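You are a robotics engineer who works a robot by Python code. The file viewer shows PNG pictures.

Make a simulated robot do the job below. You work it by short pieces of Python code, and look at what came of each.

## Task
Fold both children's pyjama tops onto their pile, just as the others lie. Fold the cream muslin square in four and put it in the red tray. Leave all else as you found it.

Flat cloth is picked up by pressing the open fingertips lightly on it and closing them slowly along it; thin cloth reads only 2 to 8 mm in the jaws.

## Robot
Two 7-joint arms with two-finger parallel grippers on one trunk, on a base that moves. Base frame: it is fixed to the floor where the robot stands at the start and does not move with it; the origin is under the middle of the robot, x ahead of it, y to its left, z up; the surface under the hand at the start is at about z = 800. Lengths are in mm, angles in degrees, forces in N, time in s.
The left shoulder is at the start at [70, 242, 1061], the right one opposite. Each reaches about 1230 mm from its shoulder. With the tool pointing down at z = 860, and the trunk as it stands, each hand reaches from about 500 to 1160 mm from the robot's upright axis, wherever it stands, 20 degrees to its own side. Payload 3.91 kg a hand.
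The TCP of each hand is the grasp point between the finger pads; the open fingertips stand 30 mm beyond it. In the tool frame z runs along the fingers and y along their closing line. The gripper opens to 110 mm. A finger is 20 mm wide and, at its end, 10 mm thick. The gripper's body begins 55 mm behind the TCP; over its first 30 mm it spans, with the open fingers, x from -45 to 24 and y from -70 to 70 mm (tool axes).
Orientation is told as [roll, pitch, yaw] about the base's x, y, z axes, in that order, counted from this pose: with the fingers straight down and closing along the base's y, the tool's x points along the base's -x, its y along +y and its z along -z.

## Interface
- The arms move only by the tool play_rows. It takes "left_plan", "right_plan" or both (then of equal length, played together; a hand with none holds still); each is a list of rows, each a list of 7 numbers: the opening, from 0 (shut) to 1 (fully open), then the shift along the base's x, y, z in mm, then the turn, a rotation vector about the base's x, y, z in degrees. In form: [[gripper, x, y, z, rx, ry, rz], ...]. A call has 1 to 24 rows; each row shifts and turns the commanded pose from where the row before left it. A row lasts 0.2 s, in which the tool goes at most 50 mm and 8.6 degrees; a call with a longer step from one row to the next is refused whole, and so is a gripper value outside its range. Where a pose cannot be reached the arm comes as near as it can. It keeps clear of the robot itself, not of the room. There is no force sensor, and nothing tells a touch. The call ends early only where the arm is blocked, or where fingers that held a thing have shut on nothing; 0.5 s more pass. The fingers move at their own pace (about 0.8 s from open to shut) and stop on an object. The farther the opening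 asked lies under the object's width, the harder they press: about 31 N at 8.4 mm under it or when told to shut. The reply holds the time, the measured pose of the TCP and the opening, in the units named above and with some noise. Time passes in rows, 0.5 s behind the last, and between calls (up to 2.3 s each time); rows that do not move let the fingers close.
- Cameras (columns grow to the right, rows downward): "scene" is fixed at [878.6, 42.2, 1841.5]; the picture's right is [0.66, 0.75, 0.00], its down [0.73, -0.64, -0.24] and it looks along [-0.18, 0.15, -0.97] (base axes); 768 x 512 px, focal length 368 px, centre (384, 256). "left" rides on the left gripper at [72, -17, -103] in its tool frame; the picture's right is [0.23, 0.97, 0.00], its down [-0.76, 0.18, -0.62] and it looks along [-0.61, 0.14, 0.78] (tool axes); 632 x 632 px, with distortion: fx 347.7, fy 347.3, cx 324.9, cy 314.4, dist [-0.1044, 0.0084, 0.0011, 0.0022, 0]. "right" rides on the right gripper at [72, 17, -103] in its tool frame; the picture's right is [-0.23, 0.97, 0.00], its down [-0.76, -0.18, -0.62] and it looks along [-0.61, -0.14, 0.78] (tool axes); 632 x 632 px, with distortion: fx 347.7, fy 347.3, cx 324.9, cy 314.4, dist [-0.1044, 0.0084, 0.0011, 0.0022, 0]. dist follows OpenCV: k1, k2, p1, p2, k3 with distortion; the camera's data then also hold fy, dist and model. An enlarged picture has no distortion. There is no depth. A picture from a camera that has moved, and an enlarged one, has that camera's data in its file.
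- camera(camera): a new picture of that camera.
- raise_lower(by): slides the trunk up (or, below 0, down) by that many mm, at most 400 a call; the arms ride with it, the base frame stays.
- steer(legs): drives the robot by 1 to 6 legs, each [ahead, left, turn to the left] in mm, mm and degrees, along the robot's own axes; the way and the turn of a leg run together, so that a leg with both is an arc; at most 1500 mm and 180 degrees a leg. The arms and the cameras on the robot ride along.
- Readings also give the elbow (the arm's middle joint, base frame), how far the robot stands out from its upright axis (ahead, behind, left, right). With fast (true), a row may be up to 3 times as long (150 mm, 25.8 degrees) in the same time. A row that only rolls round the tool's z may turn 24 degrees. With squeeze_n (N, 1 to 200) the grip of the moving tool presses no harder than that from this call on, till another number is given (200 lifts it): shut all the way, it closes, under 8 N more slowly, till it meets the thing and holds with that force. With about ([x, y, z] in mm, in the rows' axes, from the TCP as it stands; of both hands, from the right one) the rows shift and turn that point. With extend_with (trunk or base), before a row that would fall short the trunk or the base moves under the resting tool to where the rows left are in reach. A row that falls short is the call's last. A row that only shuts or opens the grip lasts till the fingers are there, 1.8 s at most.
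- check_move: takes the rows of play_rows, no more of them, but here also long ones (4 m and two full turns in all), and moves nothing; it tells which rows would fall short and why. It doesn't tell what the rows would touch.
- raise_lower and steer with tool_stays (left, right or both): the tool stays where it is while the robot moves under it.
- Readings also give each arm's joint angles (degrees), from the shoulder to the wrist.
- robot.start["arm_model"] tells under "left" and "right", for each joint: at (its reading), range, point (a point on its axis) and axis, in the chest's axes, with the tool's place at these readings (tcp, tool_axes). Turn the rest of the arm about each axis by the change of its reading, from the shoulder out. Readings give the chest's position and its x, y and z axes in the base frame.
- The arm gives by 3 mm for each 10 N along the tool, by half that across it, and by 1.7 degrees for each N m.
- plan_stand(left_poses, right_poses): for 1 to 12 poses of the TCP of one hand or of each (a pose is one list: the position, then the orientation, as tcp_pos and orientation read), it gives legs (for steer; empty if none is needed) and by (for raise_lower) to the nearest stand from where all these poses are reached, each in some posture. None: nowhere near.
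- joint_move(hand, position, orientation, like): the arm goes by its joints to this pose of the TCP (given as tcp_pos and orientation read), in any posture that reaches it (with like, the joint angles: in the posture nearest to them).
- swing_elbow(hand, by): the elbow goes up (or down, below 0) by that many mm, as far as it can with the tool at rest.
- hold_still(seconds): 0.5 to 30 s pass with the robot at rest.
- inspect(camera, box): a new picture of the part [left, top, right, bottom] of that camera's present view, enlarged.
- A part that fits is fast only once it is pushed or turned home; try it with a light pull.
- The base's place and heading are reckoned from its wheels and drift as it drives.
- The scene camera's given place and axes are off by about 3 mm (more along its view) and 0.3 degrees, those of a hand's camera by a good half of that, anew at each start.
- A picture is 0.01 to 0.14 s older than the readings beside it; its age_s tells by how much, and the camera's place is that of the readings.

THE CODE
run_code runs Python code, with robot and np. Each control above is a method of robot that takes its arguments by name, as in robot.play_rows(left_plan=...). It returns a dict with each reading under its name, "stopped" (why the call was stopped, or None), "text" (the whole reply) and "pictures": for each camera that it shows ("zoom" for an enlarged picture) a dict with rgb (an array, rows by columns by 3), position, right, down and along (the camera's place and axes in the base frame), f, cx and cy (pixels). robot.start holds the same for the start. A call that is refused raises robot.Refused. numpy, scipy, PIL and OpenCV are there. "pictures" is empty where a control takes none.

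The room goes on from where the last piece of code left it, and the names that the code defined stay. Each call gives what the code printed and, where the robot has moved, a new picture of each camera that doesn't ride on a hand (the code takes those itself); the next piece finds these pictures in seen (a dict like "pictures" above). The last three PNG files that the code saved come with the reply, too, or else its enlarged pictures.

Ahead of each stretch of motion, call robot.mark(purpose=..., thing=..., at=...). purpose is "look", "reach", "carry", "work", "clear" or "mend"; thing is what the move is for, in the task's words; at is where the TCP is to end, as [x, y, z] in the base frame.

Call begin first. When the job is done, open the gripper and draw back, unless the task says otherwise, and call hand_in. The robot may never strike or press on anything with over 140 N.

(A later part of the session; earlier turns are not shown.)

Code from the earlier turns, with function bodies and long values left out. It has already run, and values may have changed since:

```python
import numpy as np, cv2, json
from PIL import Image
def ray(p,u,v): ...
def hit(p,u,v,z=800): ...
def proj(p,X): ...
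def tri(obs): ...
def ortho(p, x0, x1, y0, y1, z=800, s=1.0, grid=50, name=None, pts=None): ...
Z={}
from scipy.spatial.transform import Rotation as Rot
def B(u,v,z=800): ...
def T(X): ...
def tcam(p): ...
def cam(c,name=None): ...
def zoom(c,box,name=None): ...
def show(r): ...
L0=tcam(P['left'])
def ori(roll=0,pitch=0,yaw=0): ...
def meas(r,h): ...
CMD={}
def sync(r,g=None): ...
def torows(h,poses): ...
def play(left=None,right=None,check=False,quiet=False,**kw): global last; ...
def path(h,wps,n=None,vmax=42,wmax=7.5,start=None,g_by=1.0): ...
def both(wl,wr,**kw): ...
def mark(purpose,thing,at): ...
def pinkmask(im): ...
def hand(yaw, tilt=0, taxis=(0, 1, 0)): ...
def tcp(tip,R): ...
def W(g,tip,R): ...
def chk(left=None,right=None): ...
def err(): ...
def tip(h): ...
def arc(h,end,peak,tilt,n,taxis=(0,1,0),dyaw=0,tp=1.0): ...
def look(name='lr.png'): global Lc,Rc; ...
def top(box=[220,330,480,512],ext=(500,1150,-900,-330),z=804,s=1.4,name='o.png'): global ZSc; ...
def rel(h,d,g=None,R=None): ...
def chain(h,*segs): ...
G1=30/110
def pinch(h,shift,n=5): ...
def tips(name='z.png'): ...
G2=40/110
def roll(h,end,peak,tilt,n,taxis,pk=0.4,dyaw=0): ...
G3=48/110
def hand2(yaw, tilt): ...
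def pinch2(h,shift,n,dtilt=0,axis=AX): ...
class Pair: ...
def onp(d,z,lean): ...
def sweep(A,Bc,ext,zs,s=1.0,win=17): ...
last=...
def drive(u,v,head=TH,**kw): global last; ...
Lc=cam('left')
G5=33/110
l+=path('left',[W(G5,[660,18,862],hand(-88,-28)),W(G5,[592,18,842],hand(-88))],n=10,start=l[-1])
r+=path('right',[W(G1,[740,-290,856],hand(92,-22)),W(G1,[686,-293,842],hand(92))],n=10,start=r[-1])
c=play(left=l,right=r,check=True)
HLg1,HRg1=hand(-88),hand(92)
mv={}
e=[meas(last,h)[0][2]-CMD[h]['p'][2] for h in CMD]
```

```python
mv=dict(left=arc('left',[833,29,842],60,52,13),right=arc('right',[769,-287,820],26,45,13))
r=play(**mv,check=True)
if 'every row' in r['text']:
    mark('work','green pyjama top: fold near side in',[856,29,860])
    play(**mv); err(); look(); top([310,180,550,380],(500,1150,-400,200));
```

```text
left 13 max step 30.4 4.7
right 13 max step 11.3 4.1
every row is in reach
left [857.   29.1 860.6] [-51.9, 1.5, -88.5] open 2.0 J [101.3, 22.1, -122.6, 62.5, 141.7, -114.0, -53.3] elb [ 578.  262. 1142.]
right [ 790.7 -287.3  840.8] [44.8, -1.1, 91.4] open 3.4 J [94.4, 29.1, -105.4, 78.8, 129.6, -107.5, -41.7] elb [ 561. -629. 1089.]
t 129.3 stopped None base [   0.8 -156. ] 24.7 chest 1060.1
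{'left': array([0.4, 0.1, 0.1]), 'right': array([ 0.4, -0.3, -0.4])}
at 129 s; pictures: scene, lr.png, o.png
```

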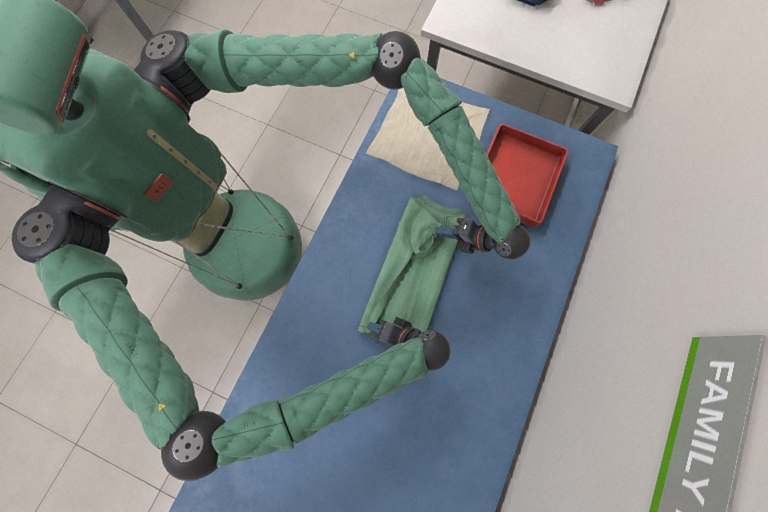

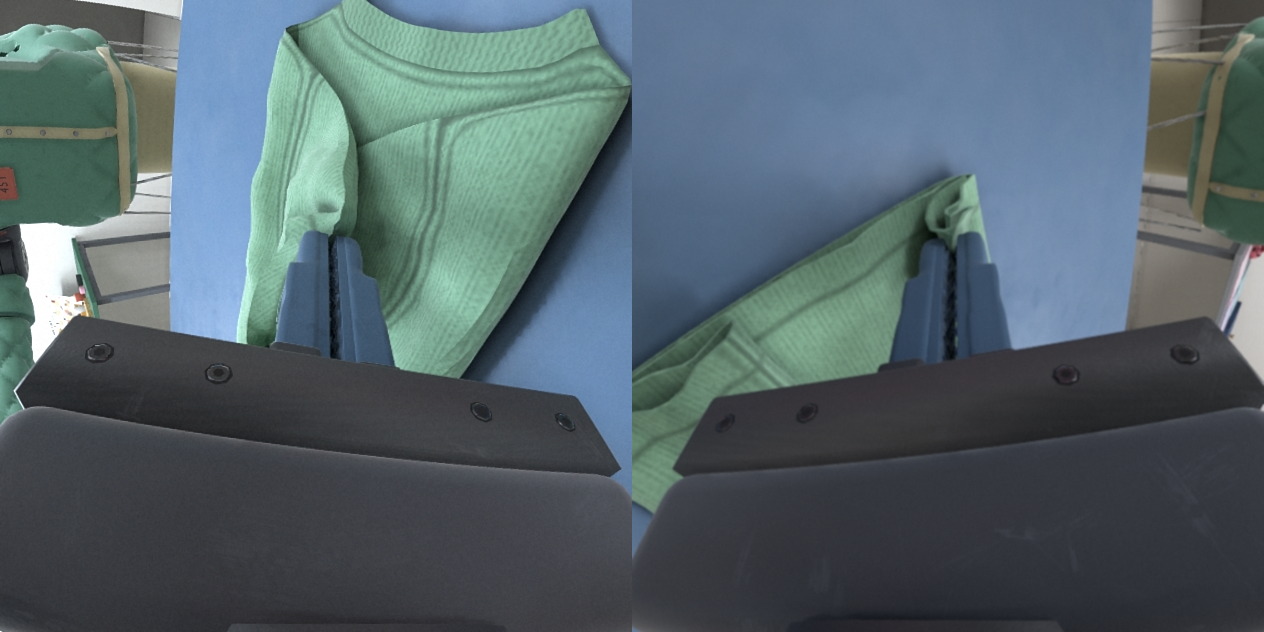

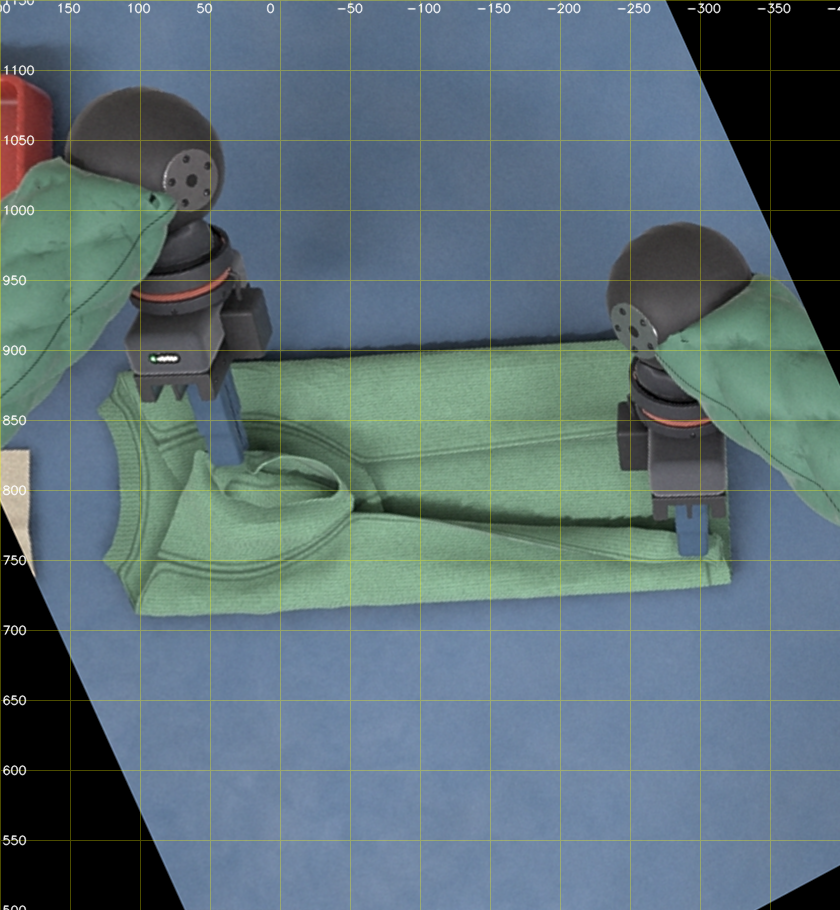

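```python
mark('clear','green pyjama top',[905,60,925])
l=[rel('left',[4,0,0]),rel('left',[9,0,-2]),rel('left',[12,0,-3],g=0.12),rel('left',[17,0,-4],g=0.18),rel('left',[29,0,-5],g=0.2),rel('left',[48,0,-5],g=0.23),rel('left',[66,1,0],g=0.27)]
r=[rel('right',[0,0,0]),rel('right',[1,0,1]),rel('right',[3,0,2],g=0.12),rel('right',[7,0,4],g=0.22),rel('right',[17,0,6],g=0.25),rel('right',[35,0,12],g=0.27),rel('right',[45,4,28],g=0.27)]
l+=path('left',[W(G2,[905,55,895],hand(-105,22))],n=7,start=l[-1]); r+=path('right',[W(G2,[790,-200,900],hand(68,16))],n=7,start=r[-1])
c=play(left=l,right=r,check=True)
if 'every row' in c['text']:
    play(left=l,right=r); look(); top([310,180,550,380],(500,1150,-400,200));
    a=ortho(Lc,690,930,-70,170,z=808,s=3,grid=20,name='o2.png')
```

```text
left 14 max step 19.0 6.4
right 14 max step 20.4 7.0
left hand would fall short: row 7 (row 7: joint 3, 6 at its end (1 is at the shoulder); short by 18.0 mm and 0.0 degrees; another posture of the arm reaches the last pose; with extend_with the robot looks for a place from which the rows are in reach)
at 129 s; pictures: scene
```

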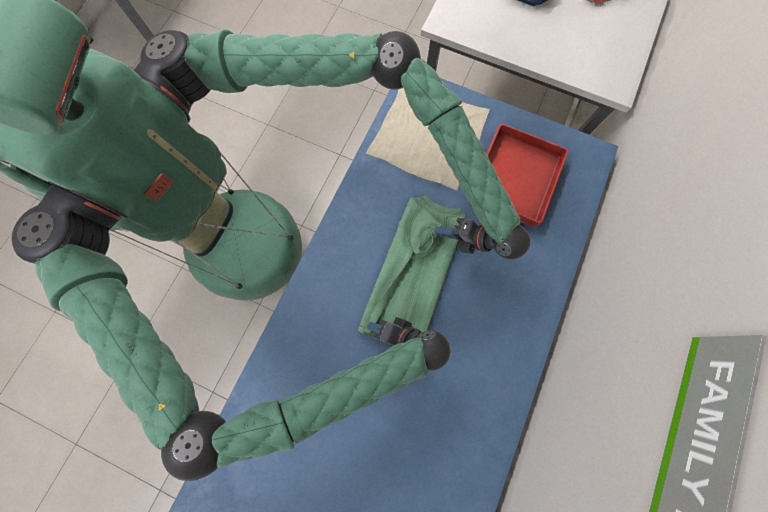

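```python
p0=tip('left'); Rl=lambda t: Rot.from_rotvec([0,t-52,0],degrees=True)*CMD['left']['R']
l=[W(g,p0+d,Rl(t)) for g,d,t in [(0,[4,0,0],52),(0,[9,0,-2],52),(.12,[12,0,-3],52),(.18,[17,0,-4],51),(.2,[29,0,-5],49),(.23,[48,0,-5],45),(.27,[66,1,0],40)]]
l+=path('left',[W(G2,[905,55,895],hand(-105,20))],n=7,start=l[-1])
c=play(left=l,right=r,check=True)
if 'every row' in c['text']:
    play(left=l,right=r); look(); top([310,180,550,380],(500,1150,-400,200));
    a=ortho(Lc,690,930,-70,170,z=808,s=3,grid=20,name='o2.png')
```

```text
left 14 max step 17.6 5.0
right 14 max step 20.4 7.0
every row is in reach
left [915.4  55.  921.9] [-19.5, -5.2, -103.9] open 41.1 J [110.8, 26.3, -123.4, 69.2, 127.4, -92.0, -72.1] elb [ 544.  300. 1219.]
right [ 799.2 -199.8  928.4] [14.9, 6.0, 68.8] open 41.1 J [106.4, 26.5, -107.1, 89.1, 118.1, -89.0, -9.9] elb [ 555. -607. 1191.]
t 132.8 stopped None base [   0.9 -156. ] 24.7 chest 1059.8
at 133 s; pictures: scene, lr.png, o.png, o2.png
```

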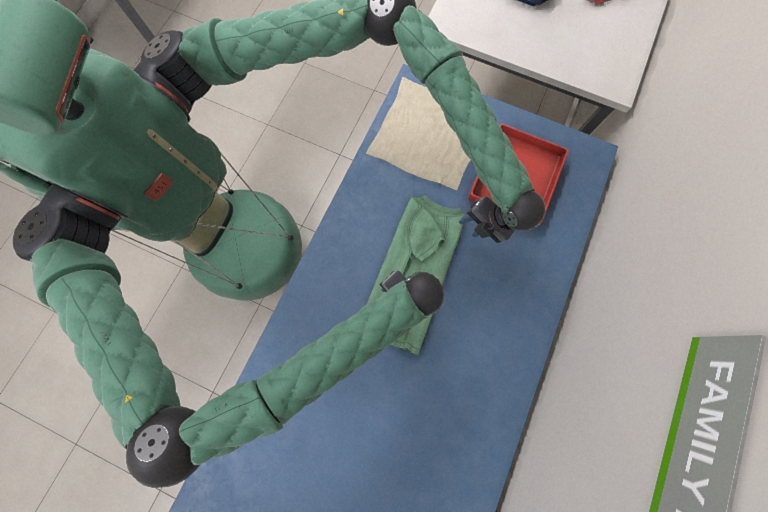

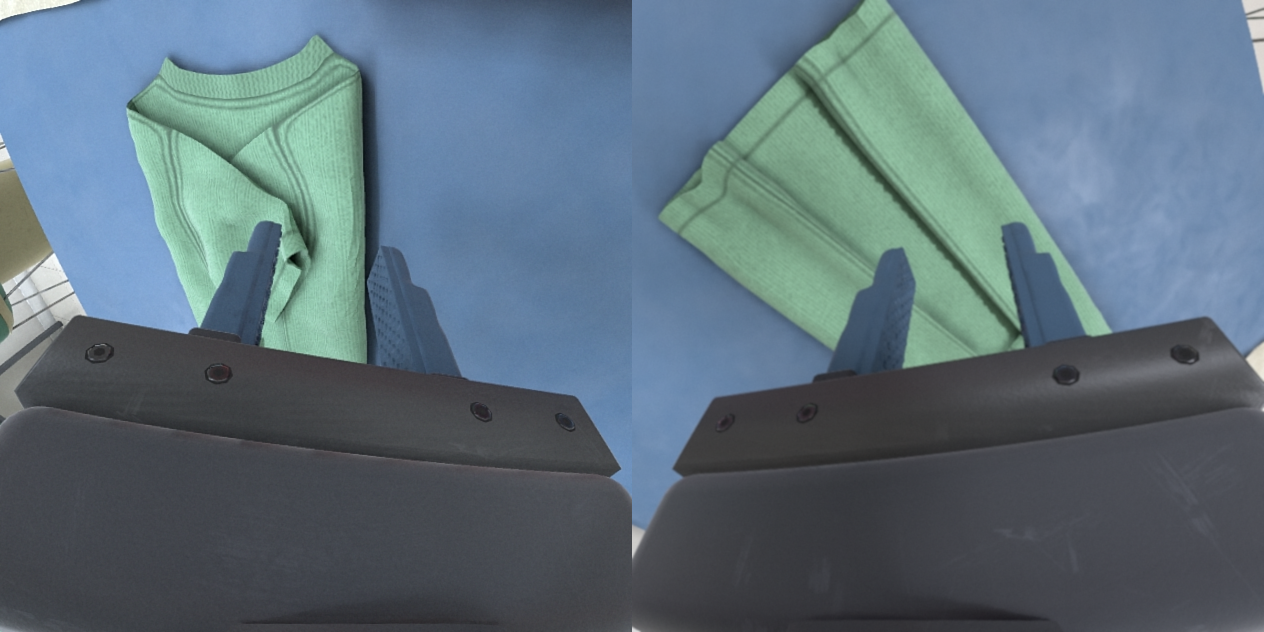

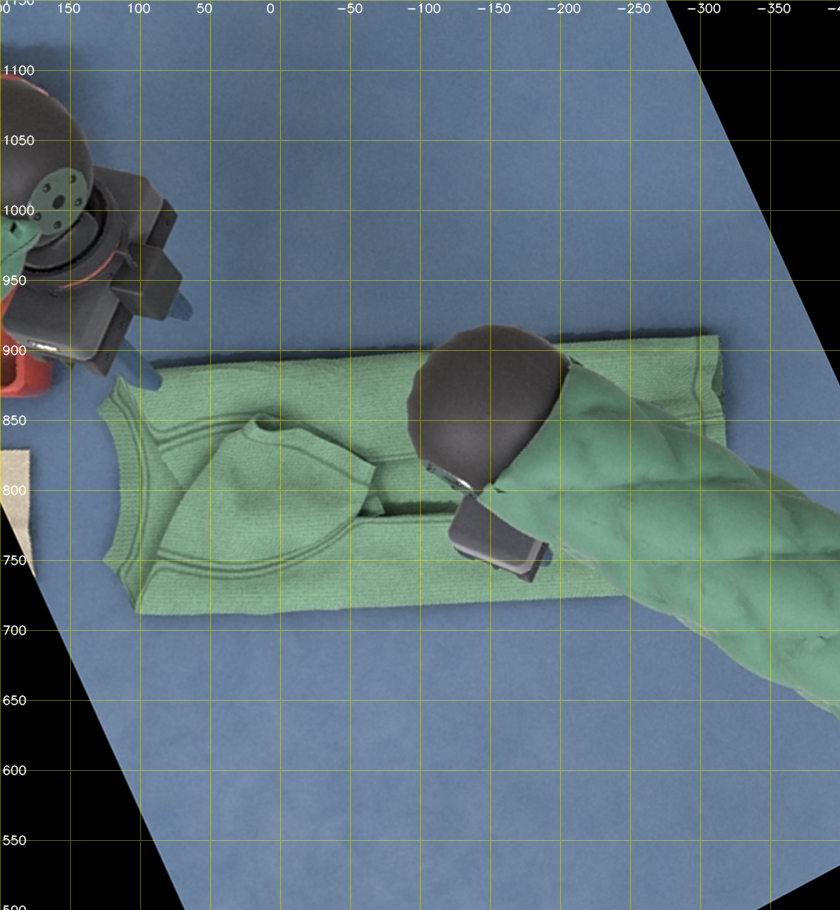

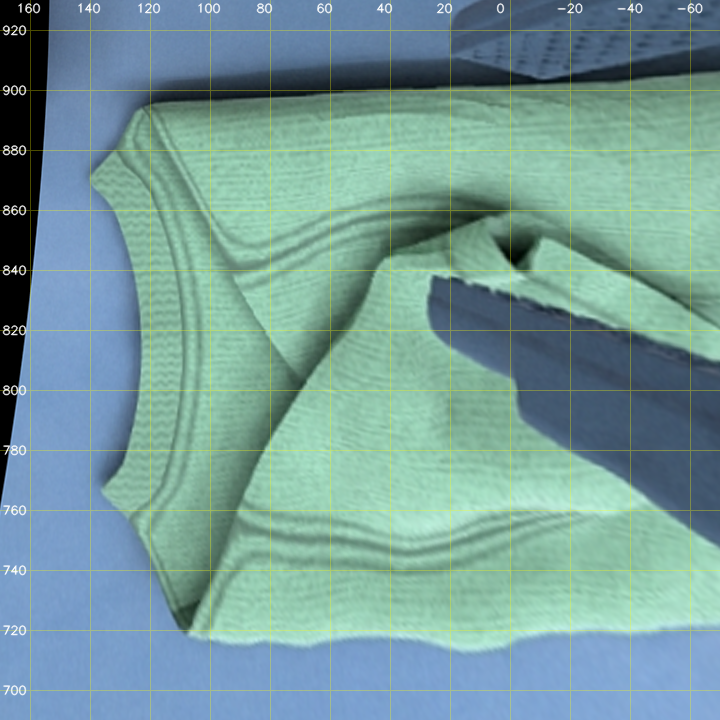

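```python
print('hem',np.round(hit(Rc,27,215,808)),np.round(hit(Rc,240,-10,808)))
Zt=zoom('scene',[455,110,585,240],'z.png')
im=Image.fromarray(L0['rgb'][270:400,300:560]).resize((1040,520),Image.BICUBIC); im.save('z2.png')
ortho(Rc,700,940,-340,-150,z=808,s=3,grid=20,name='o2.png');
```

```text
hem [ 916. -308.  808.] [ 739. -315.  808.]
at 133 s; pictures: z.png, z2.png, o2.png
```

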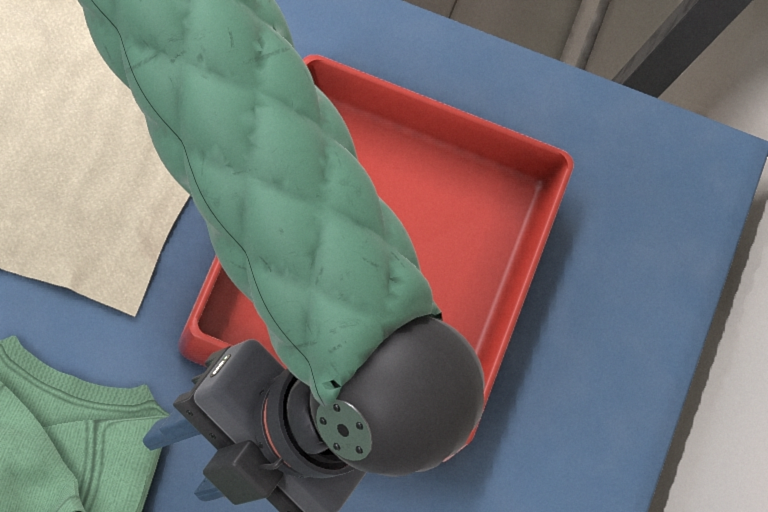

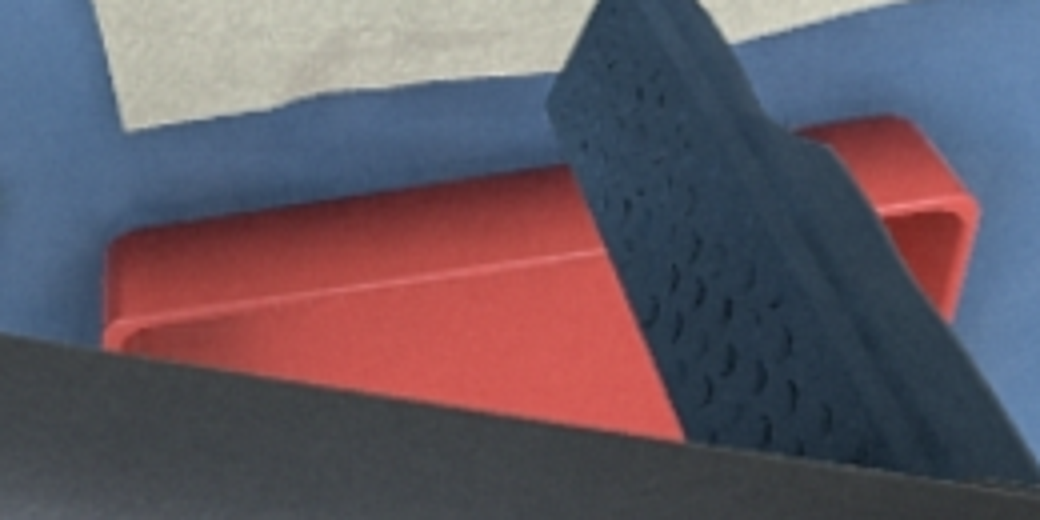

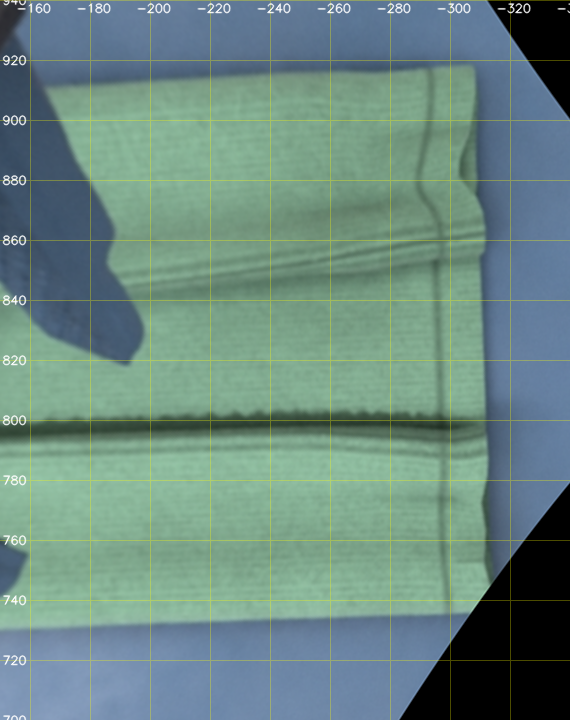

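```python
Zm=tcam(Z['mus'])
rim=tri([(L0,543,321),(Zm,484,174)]); print(rim, tri([(L0,328,352),(Zm,385,396)]))
YA=2.7; AXg=(np.cos(np.radians(YA)),np.sin(np.radians(YA)),0)
HLb=hand2(-180+YA,-2.3); HRb=hand2(YA,-2.3)
mv=both([W(G2,[888,85,890],hand(-150,7)),W(G2,[876,104,850],HLb),W(G2,[875,105,820],HLb)],
        [W(G2,[748,-20,890],hand(25,4)),W(G2,[745,86,848],HRb),W(G2,[745,95,820],HRb)])
for z in (808,801): mv['left'].append(W(G2,[875,105,z],HLb)); mv['right'].append(W(G2,[745,95,z],HRb))
c=play(**mv,check=True)
if 'every row' in c['text'] and rim[0][2]<872:
    mark('reach','green pyjama top: shoulders',[875,105,831])
    play(**mv); err(); look()
```

```text
(array([873.09055488, 423.70482471, 840.99915214]), [3.6, 3.6]) (array([870.97394117, 171.48560116, 839.65642404]), [3.6, 3.6])
left 15 max step 29.9 7.2
right 15 max step 35.9 6.6
every row is in reach
left [875.2 107.4 833.2] [2.5, -0.4, -177.1] open 39.8 J [106.5, 40.6, -118.0, 88.8, 104.9, -71.8, -134.5] elb [ 490.  415. 1166.]
right [745.1  98.1 833. ] [-2.5, 0.1, 2.9] open 39.8 J [108.9, -2.9, -117.3, 82.5, 113.3, -68.4, 73.1] elb [ 587. -337. 1219.]
t 136.6 stopped None base [   0.8 -156. ] 24.7 chest 1059.5
{'left': array([0.2, 1.2, 2.2]), 'right': array([0.1, 1.9, 2. ])}
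at 137 s; pictures: scene, lr.png
```

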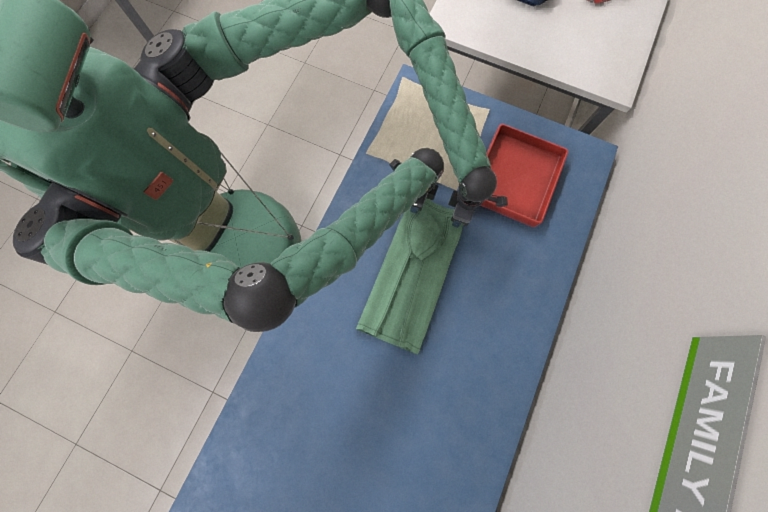

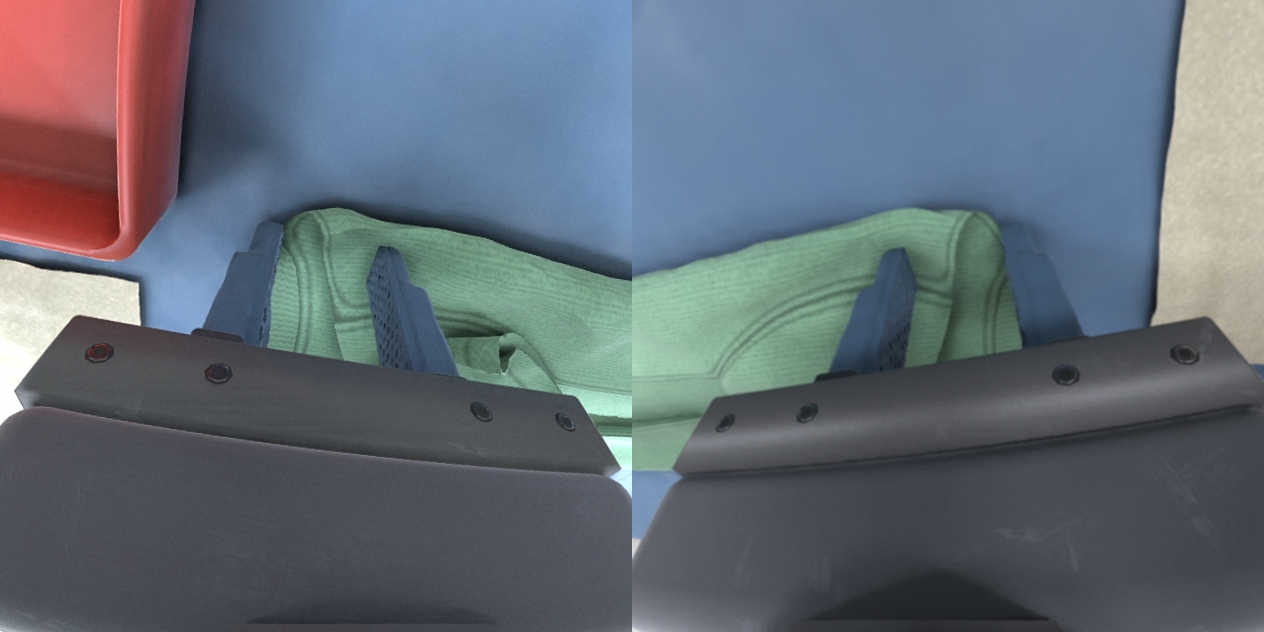

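```python
play(left=pinch('left',[0.8,-17,0],n=7),right=pinch('right',[0.8,-17,0],n=7)); err()
tips(); top([310,180,550,380],(500,1150,-400,200)); print(tip('left'),tip('right'))
```

```text
left [875.9  91.  833.8] [2.4, -0.5, -177.2] open 8.2 J [106.1, 39.4, -117.4, 88.7, 104.8, -72.0, -133.4] elb [ 497.  406. 1165.]
right [746.2  81.4 833.8] [-2.4, 0.2, 2.8] open 7.5 J [109.0, -1.1, -117.4, 84.1, 112.8, -68.2, 73.1] elb [ 588. -354. 1220.]
t 138.4 stopped None base [   0.8 -156. ] 24.7 chest 1059.5
{'left': array([0.1, 1.7, 2.8]), 'right': array([0.5, 2.2, 2.8])}
[875.8  88.  801. ] [745.8  78.  801. ]
at 138 s; pictures: scene, z.png, o.png
```

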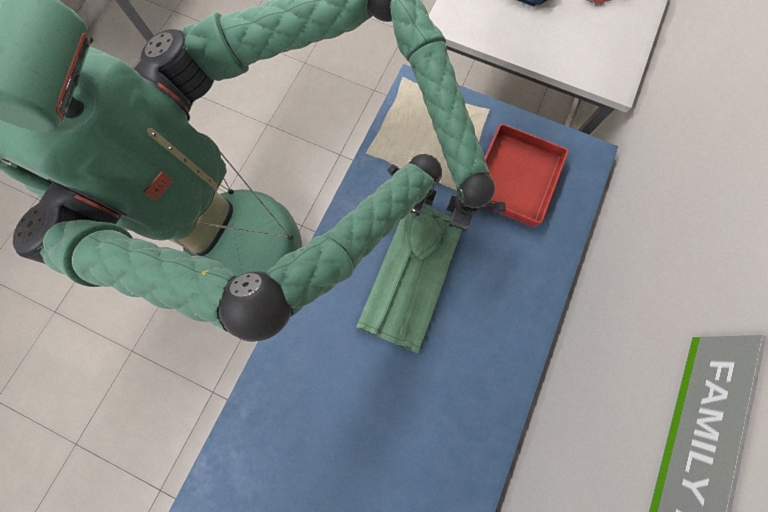

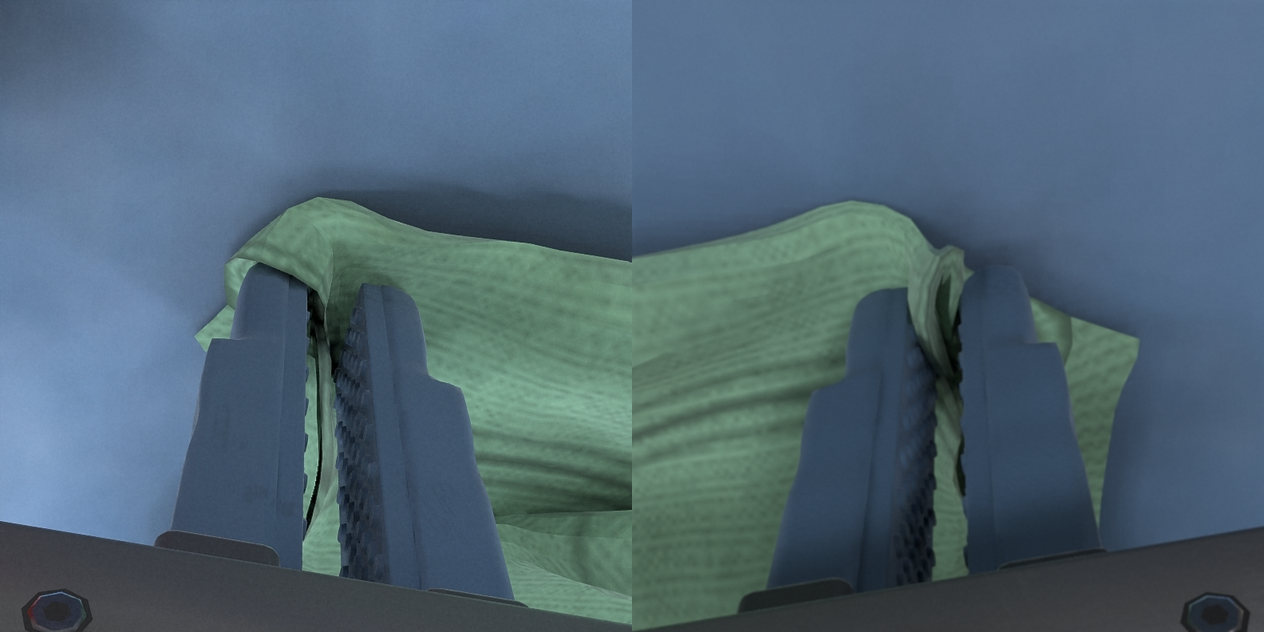

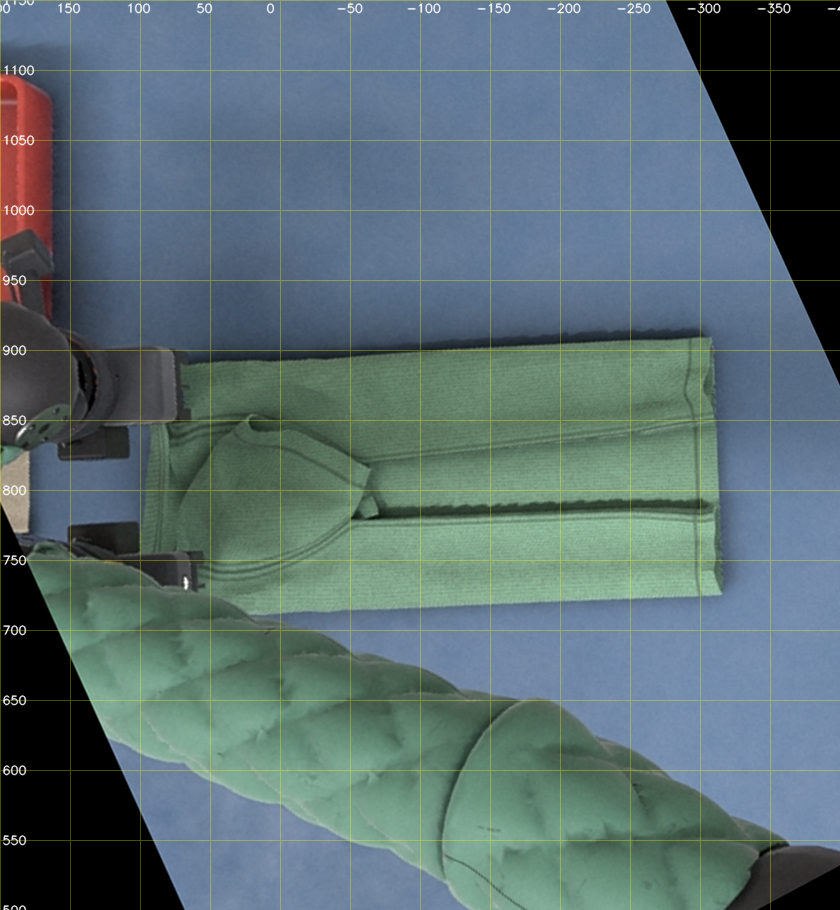

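```python
mv=dict(left=roll('left',[890,-247,840],68,56,19,AXg),right=roll('right',[760,-249,840],68,56,19,AXg))
c=play(**mv,check=True)
if 'every row' in c['text']:
    mark('work','green pyjama top: fold in half',[891,-271,858])
    play(**mv); err(); look(); top([310,180,550,380],(500,1150,-400,200));
```

```text
left 19 max step 25.4 4.0
right 19 max step 25.0 4.0
every row is in reach
left [ 891.1 -270.7  857.5] [-53.8, -0.1, -176.9] open 2.0 J [103.6, -13.5, -130.7, 52.8, 100.5, -111.6, -123.6] elb [ 581.  -66. 1159.]
right [ 761.6 -273.2  857. ] [53.7, 0.2, 2.8] open 6.5 J [87.8, 51.7, -95.9, 105.1, 131.0, -46.1, 29.8] elb [ 436. -799. 1043.]
t 143.3 stopped None base [   0.9 -156. ] 24.7 chest 1059.5
{'left': array([-0.1,  0.4, -0.3]), 'right': array([ 0.4, -0.1, -0.8])}
at 143 s; pictures: scene, lr.png, o.png
```

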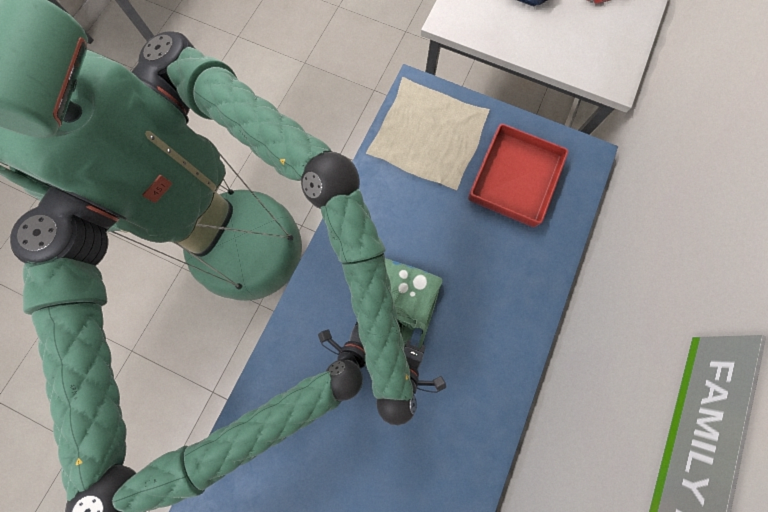

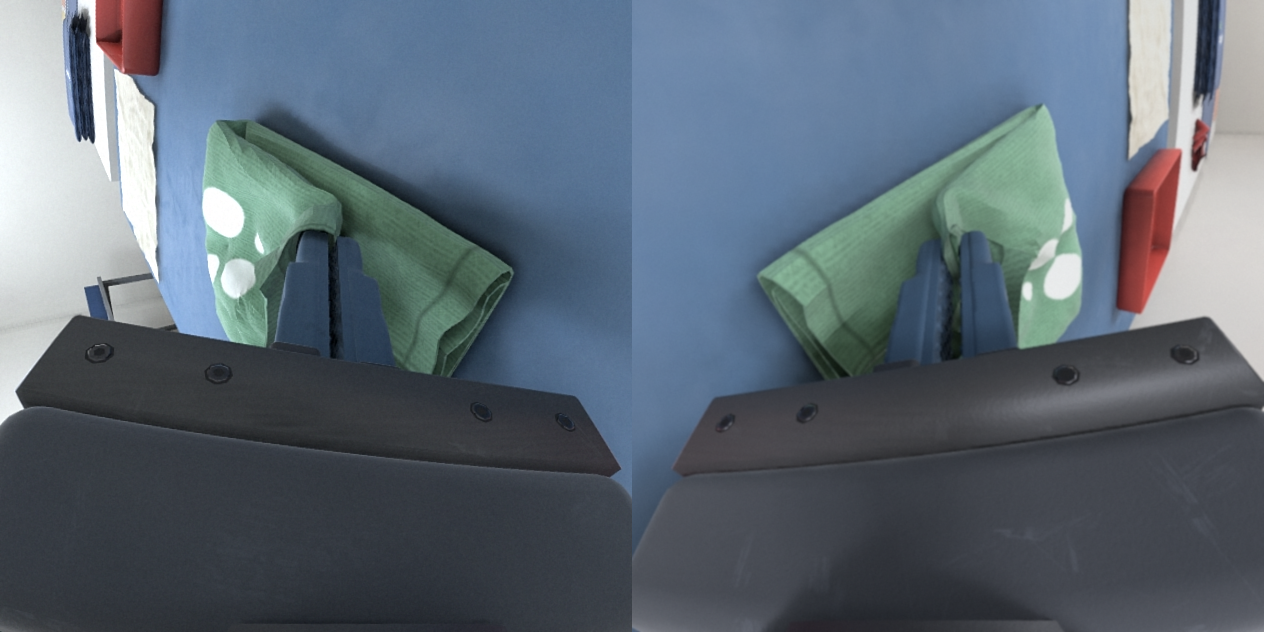

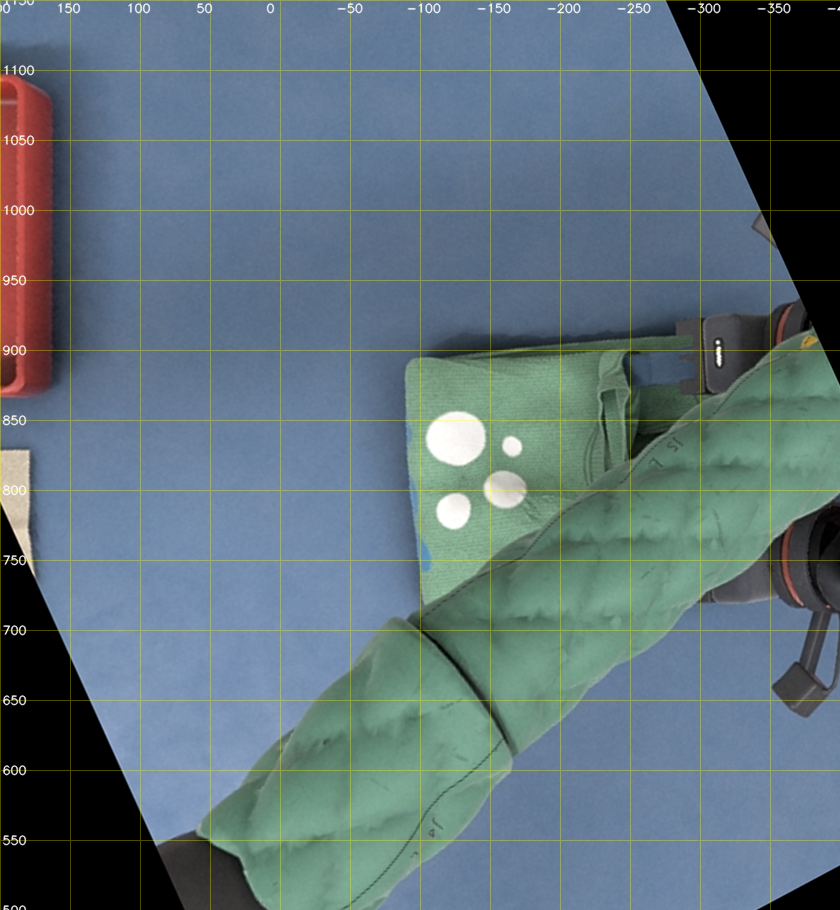

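```python
print('hem far',np.round(hit(Lc,513,269,806)),'hem near',np.round(hit(Rc,125,275,806)))
tips(); zoom('scene',[375,265,455,345],'zs.png');
```

```text
hem far [ 920. -304.  806.] hem near [ 735. -316.  806.]
at 143 s; pictures: z.png, zs.png
```

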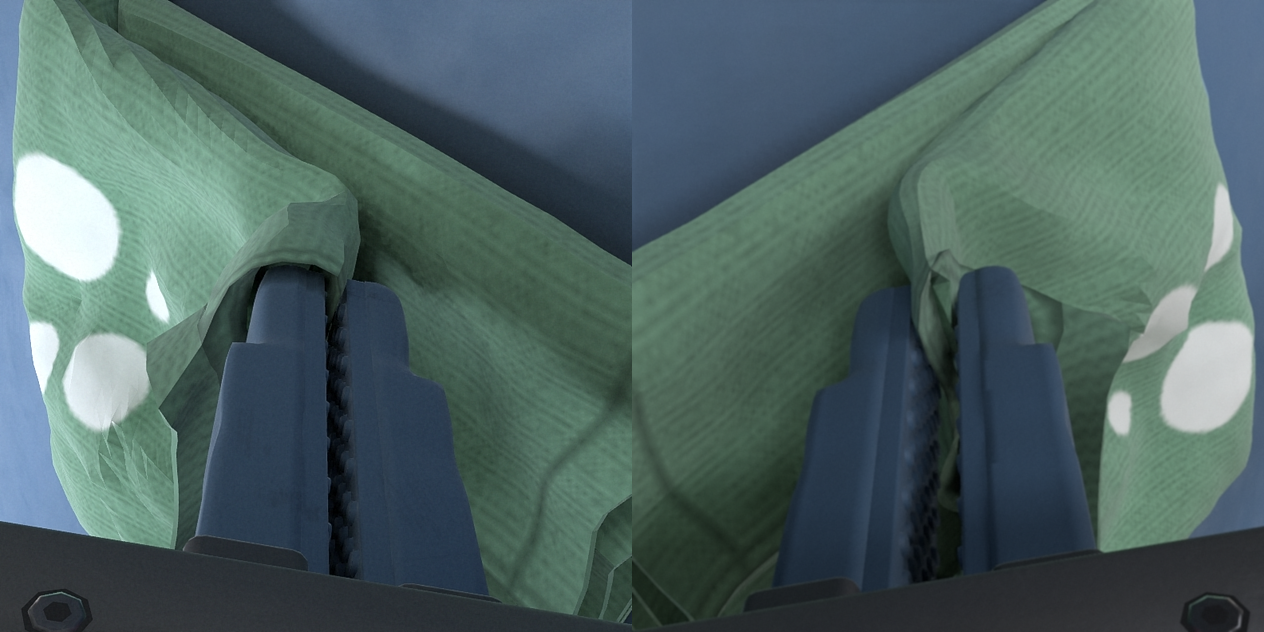

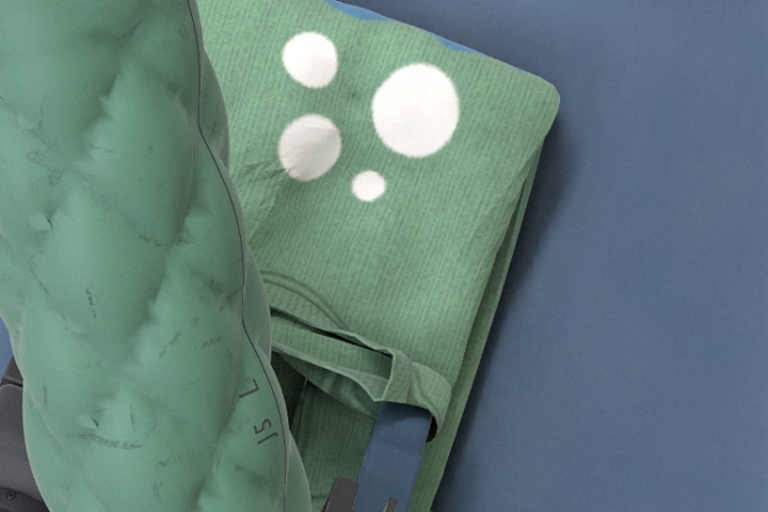

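```python
mark('clear','green pyjama top',[893,-285,915])
mv={}
for h,yaw,u,ex in (('left',-180+YA,893,3),('right',YA,756,0)):
    l=[rel(h,[0,-6,-1]),rel(h,[0.5,-12-ex,-2]),rel(h,[0.7,-16-ex,-2],g=0.13),rel(h,[1,-21-ex,-1],g=0.23),rel(h,[1.3,-32-ex,1],g=0.26),rel(h,[2,-48-ex,7],g=0.28)]
    mv[h]=l+path(h,[W(0.35,[u,-309,866],hand2(yaw,42)),W(G3,[u,-285,885],hand2(yaw,5))],n=8,start=l[-1])
c=play(**mv,check=True)
if 'every row' in c['text']:
    play(**mv); look(); zoom('scene',[345,245,465,365],'zs.png')
    a=ortho(Lc,700,950,-350,-70,z=822,s=2.3,grid=20); b=ortho(Rc,700,950,-350,-70,z=822,s=2.3,grid=20)
    Image.fromarray(np.hstack([a,b])).save('o2.png')
```

```text
left 14 max step 17.1 7.7
right 14 max step 17.1 7.7
every row is in reach
left [ 893.3 -287.   913.8] [-5.4, -0.4, -177.0] open 47.3 J [104.9, 5.3, -108.7, 68.5, 107.8, -84.4, -117.8] elb [ 598.  102. 1189.]
right [ 756.9 -288.   914. ] [5.1, 0.2, 2.8] open 47.3 J [110.3, 40.3, -110.6, 106.5, 105.1, -74.6, 59.0] elb [ 485. -720. 1200.]
t 146.7 stopped None base [   0.9 -156. ] 24.7 chest 1060.4
at 147 s; pictures: scene, lr.png, zs.png, o2.png
```

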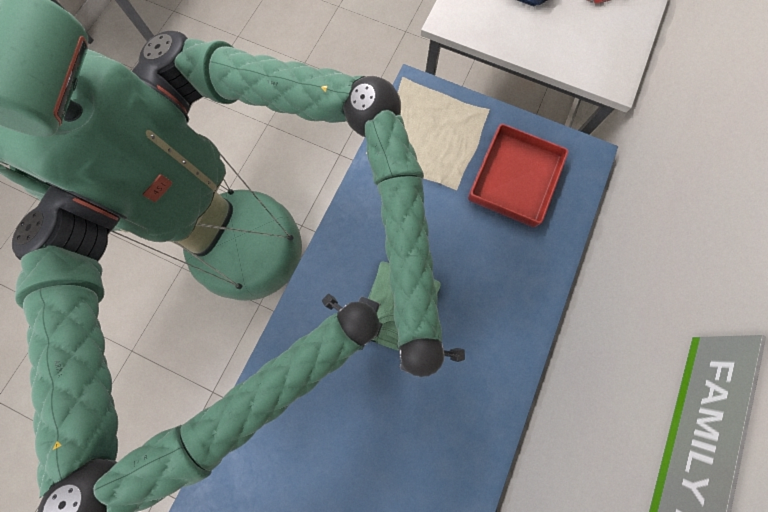

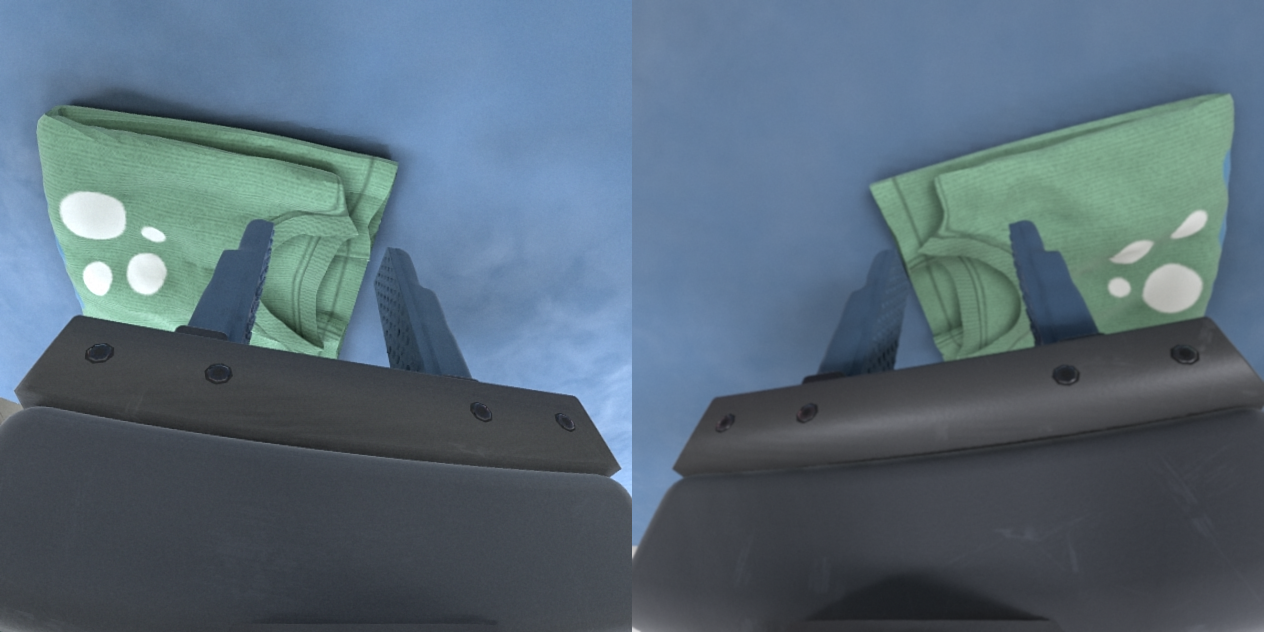

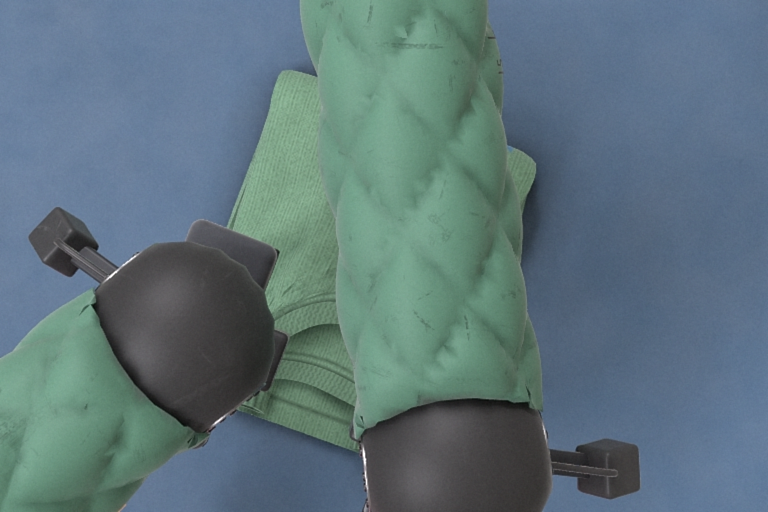

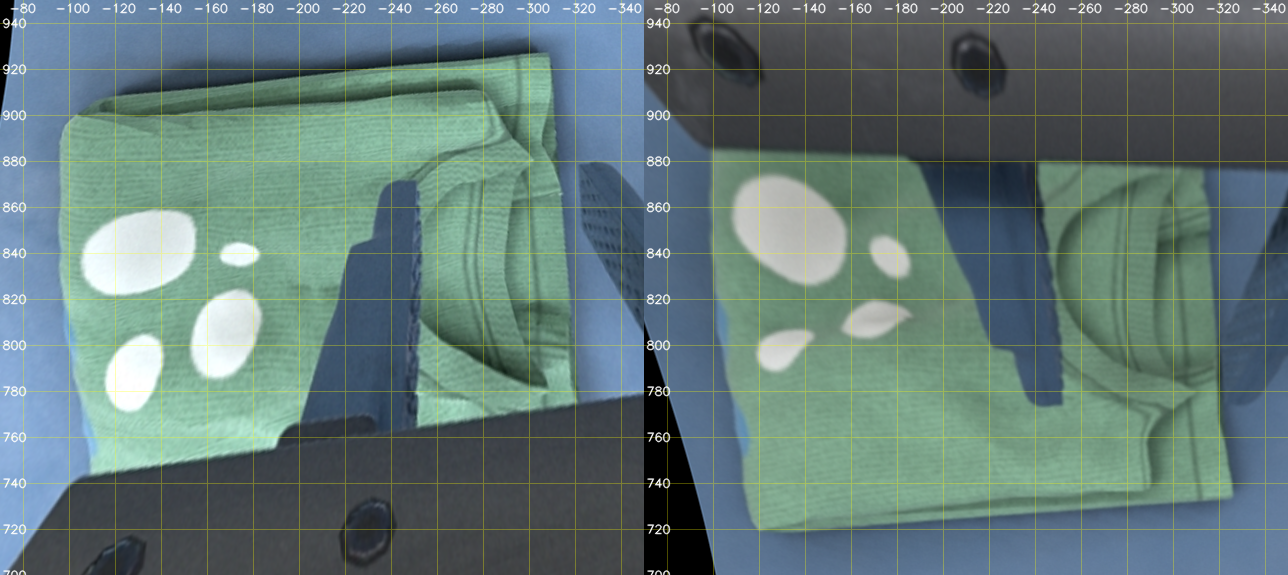

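```python
G6=45/110; YB=4.8; AXb=(np.cos(np.radians(YB)),np.sin(np.radians(YB)),0)
HLc=hand2(-180+YB,4); HRc=hand2(YB,4)
pl=np.array([897,-276,0.]); pr_=np.array([756,-287.5,0.])
mv=both([W(G6,pl+[0,0,828],HLc)],[W(G6,pr_+[0,0,828],HRc)],vmax=25)
for z in (815,808,804): mv['left'].append(W(G6,pl+[0,0,z],HLc)); mv['right'].append(W(G6,pr_+[0,0,z],HRc))
mark('reach','folded green pyjama top',[897,-278,834])
play(**mv,quiet=True); err(); look('lr0.png')
e=[meas(last,h)[0][2]-CMD[h]['p'][2] for h in CMD]
if min(e)>1.2 and max(e)<6:
    play(left=pinch2('left',[-1.4,17,0],8,3,AXb),right=pinch2('right',[-1.4,17,0],8,3,AXb)); err(); tips(); look()
```

```text
{'left': array([-0.4,  0.5,  2.9]), 'right': array([ 0.1, -0.3,  2.8])}
left [ 895.6 -263.1  837.6] [-6.7, -0.2, -175.4] open 8.2 J [101.0, 6.5, -111.4, 69.6, 104.4, -81.2, -116.0] elb [ 606.  114. 1150.]
right [ 755.5 -274.6  836.8] [6.8, 0.1, 4.7] open 8.5 J [104.7, 39.2, -112.0, 106.3, 100.8, -69.0, 58.2] elb [ 502. -713. 1159.]
t 150.5 stopped None base [   0.9 -156. ] 24.7 chest 1060.0
{'left': array([-0.3, -0.4,  3.8]), 'right': array([ 0.5, -0.5,  3. ])}
at 150 s; pictures: scene, lr0.png, z.png, lr.png
```

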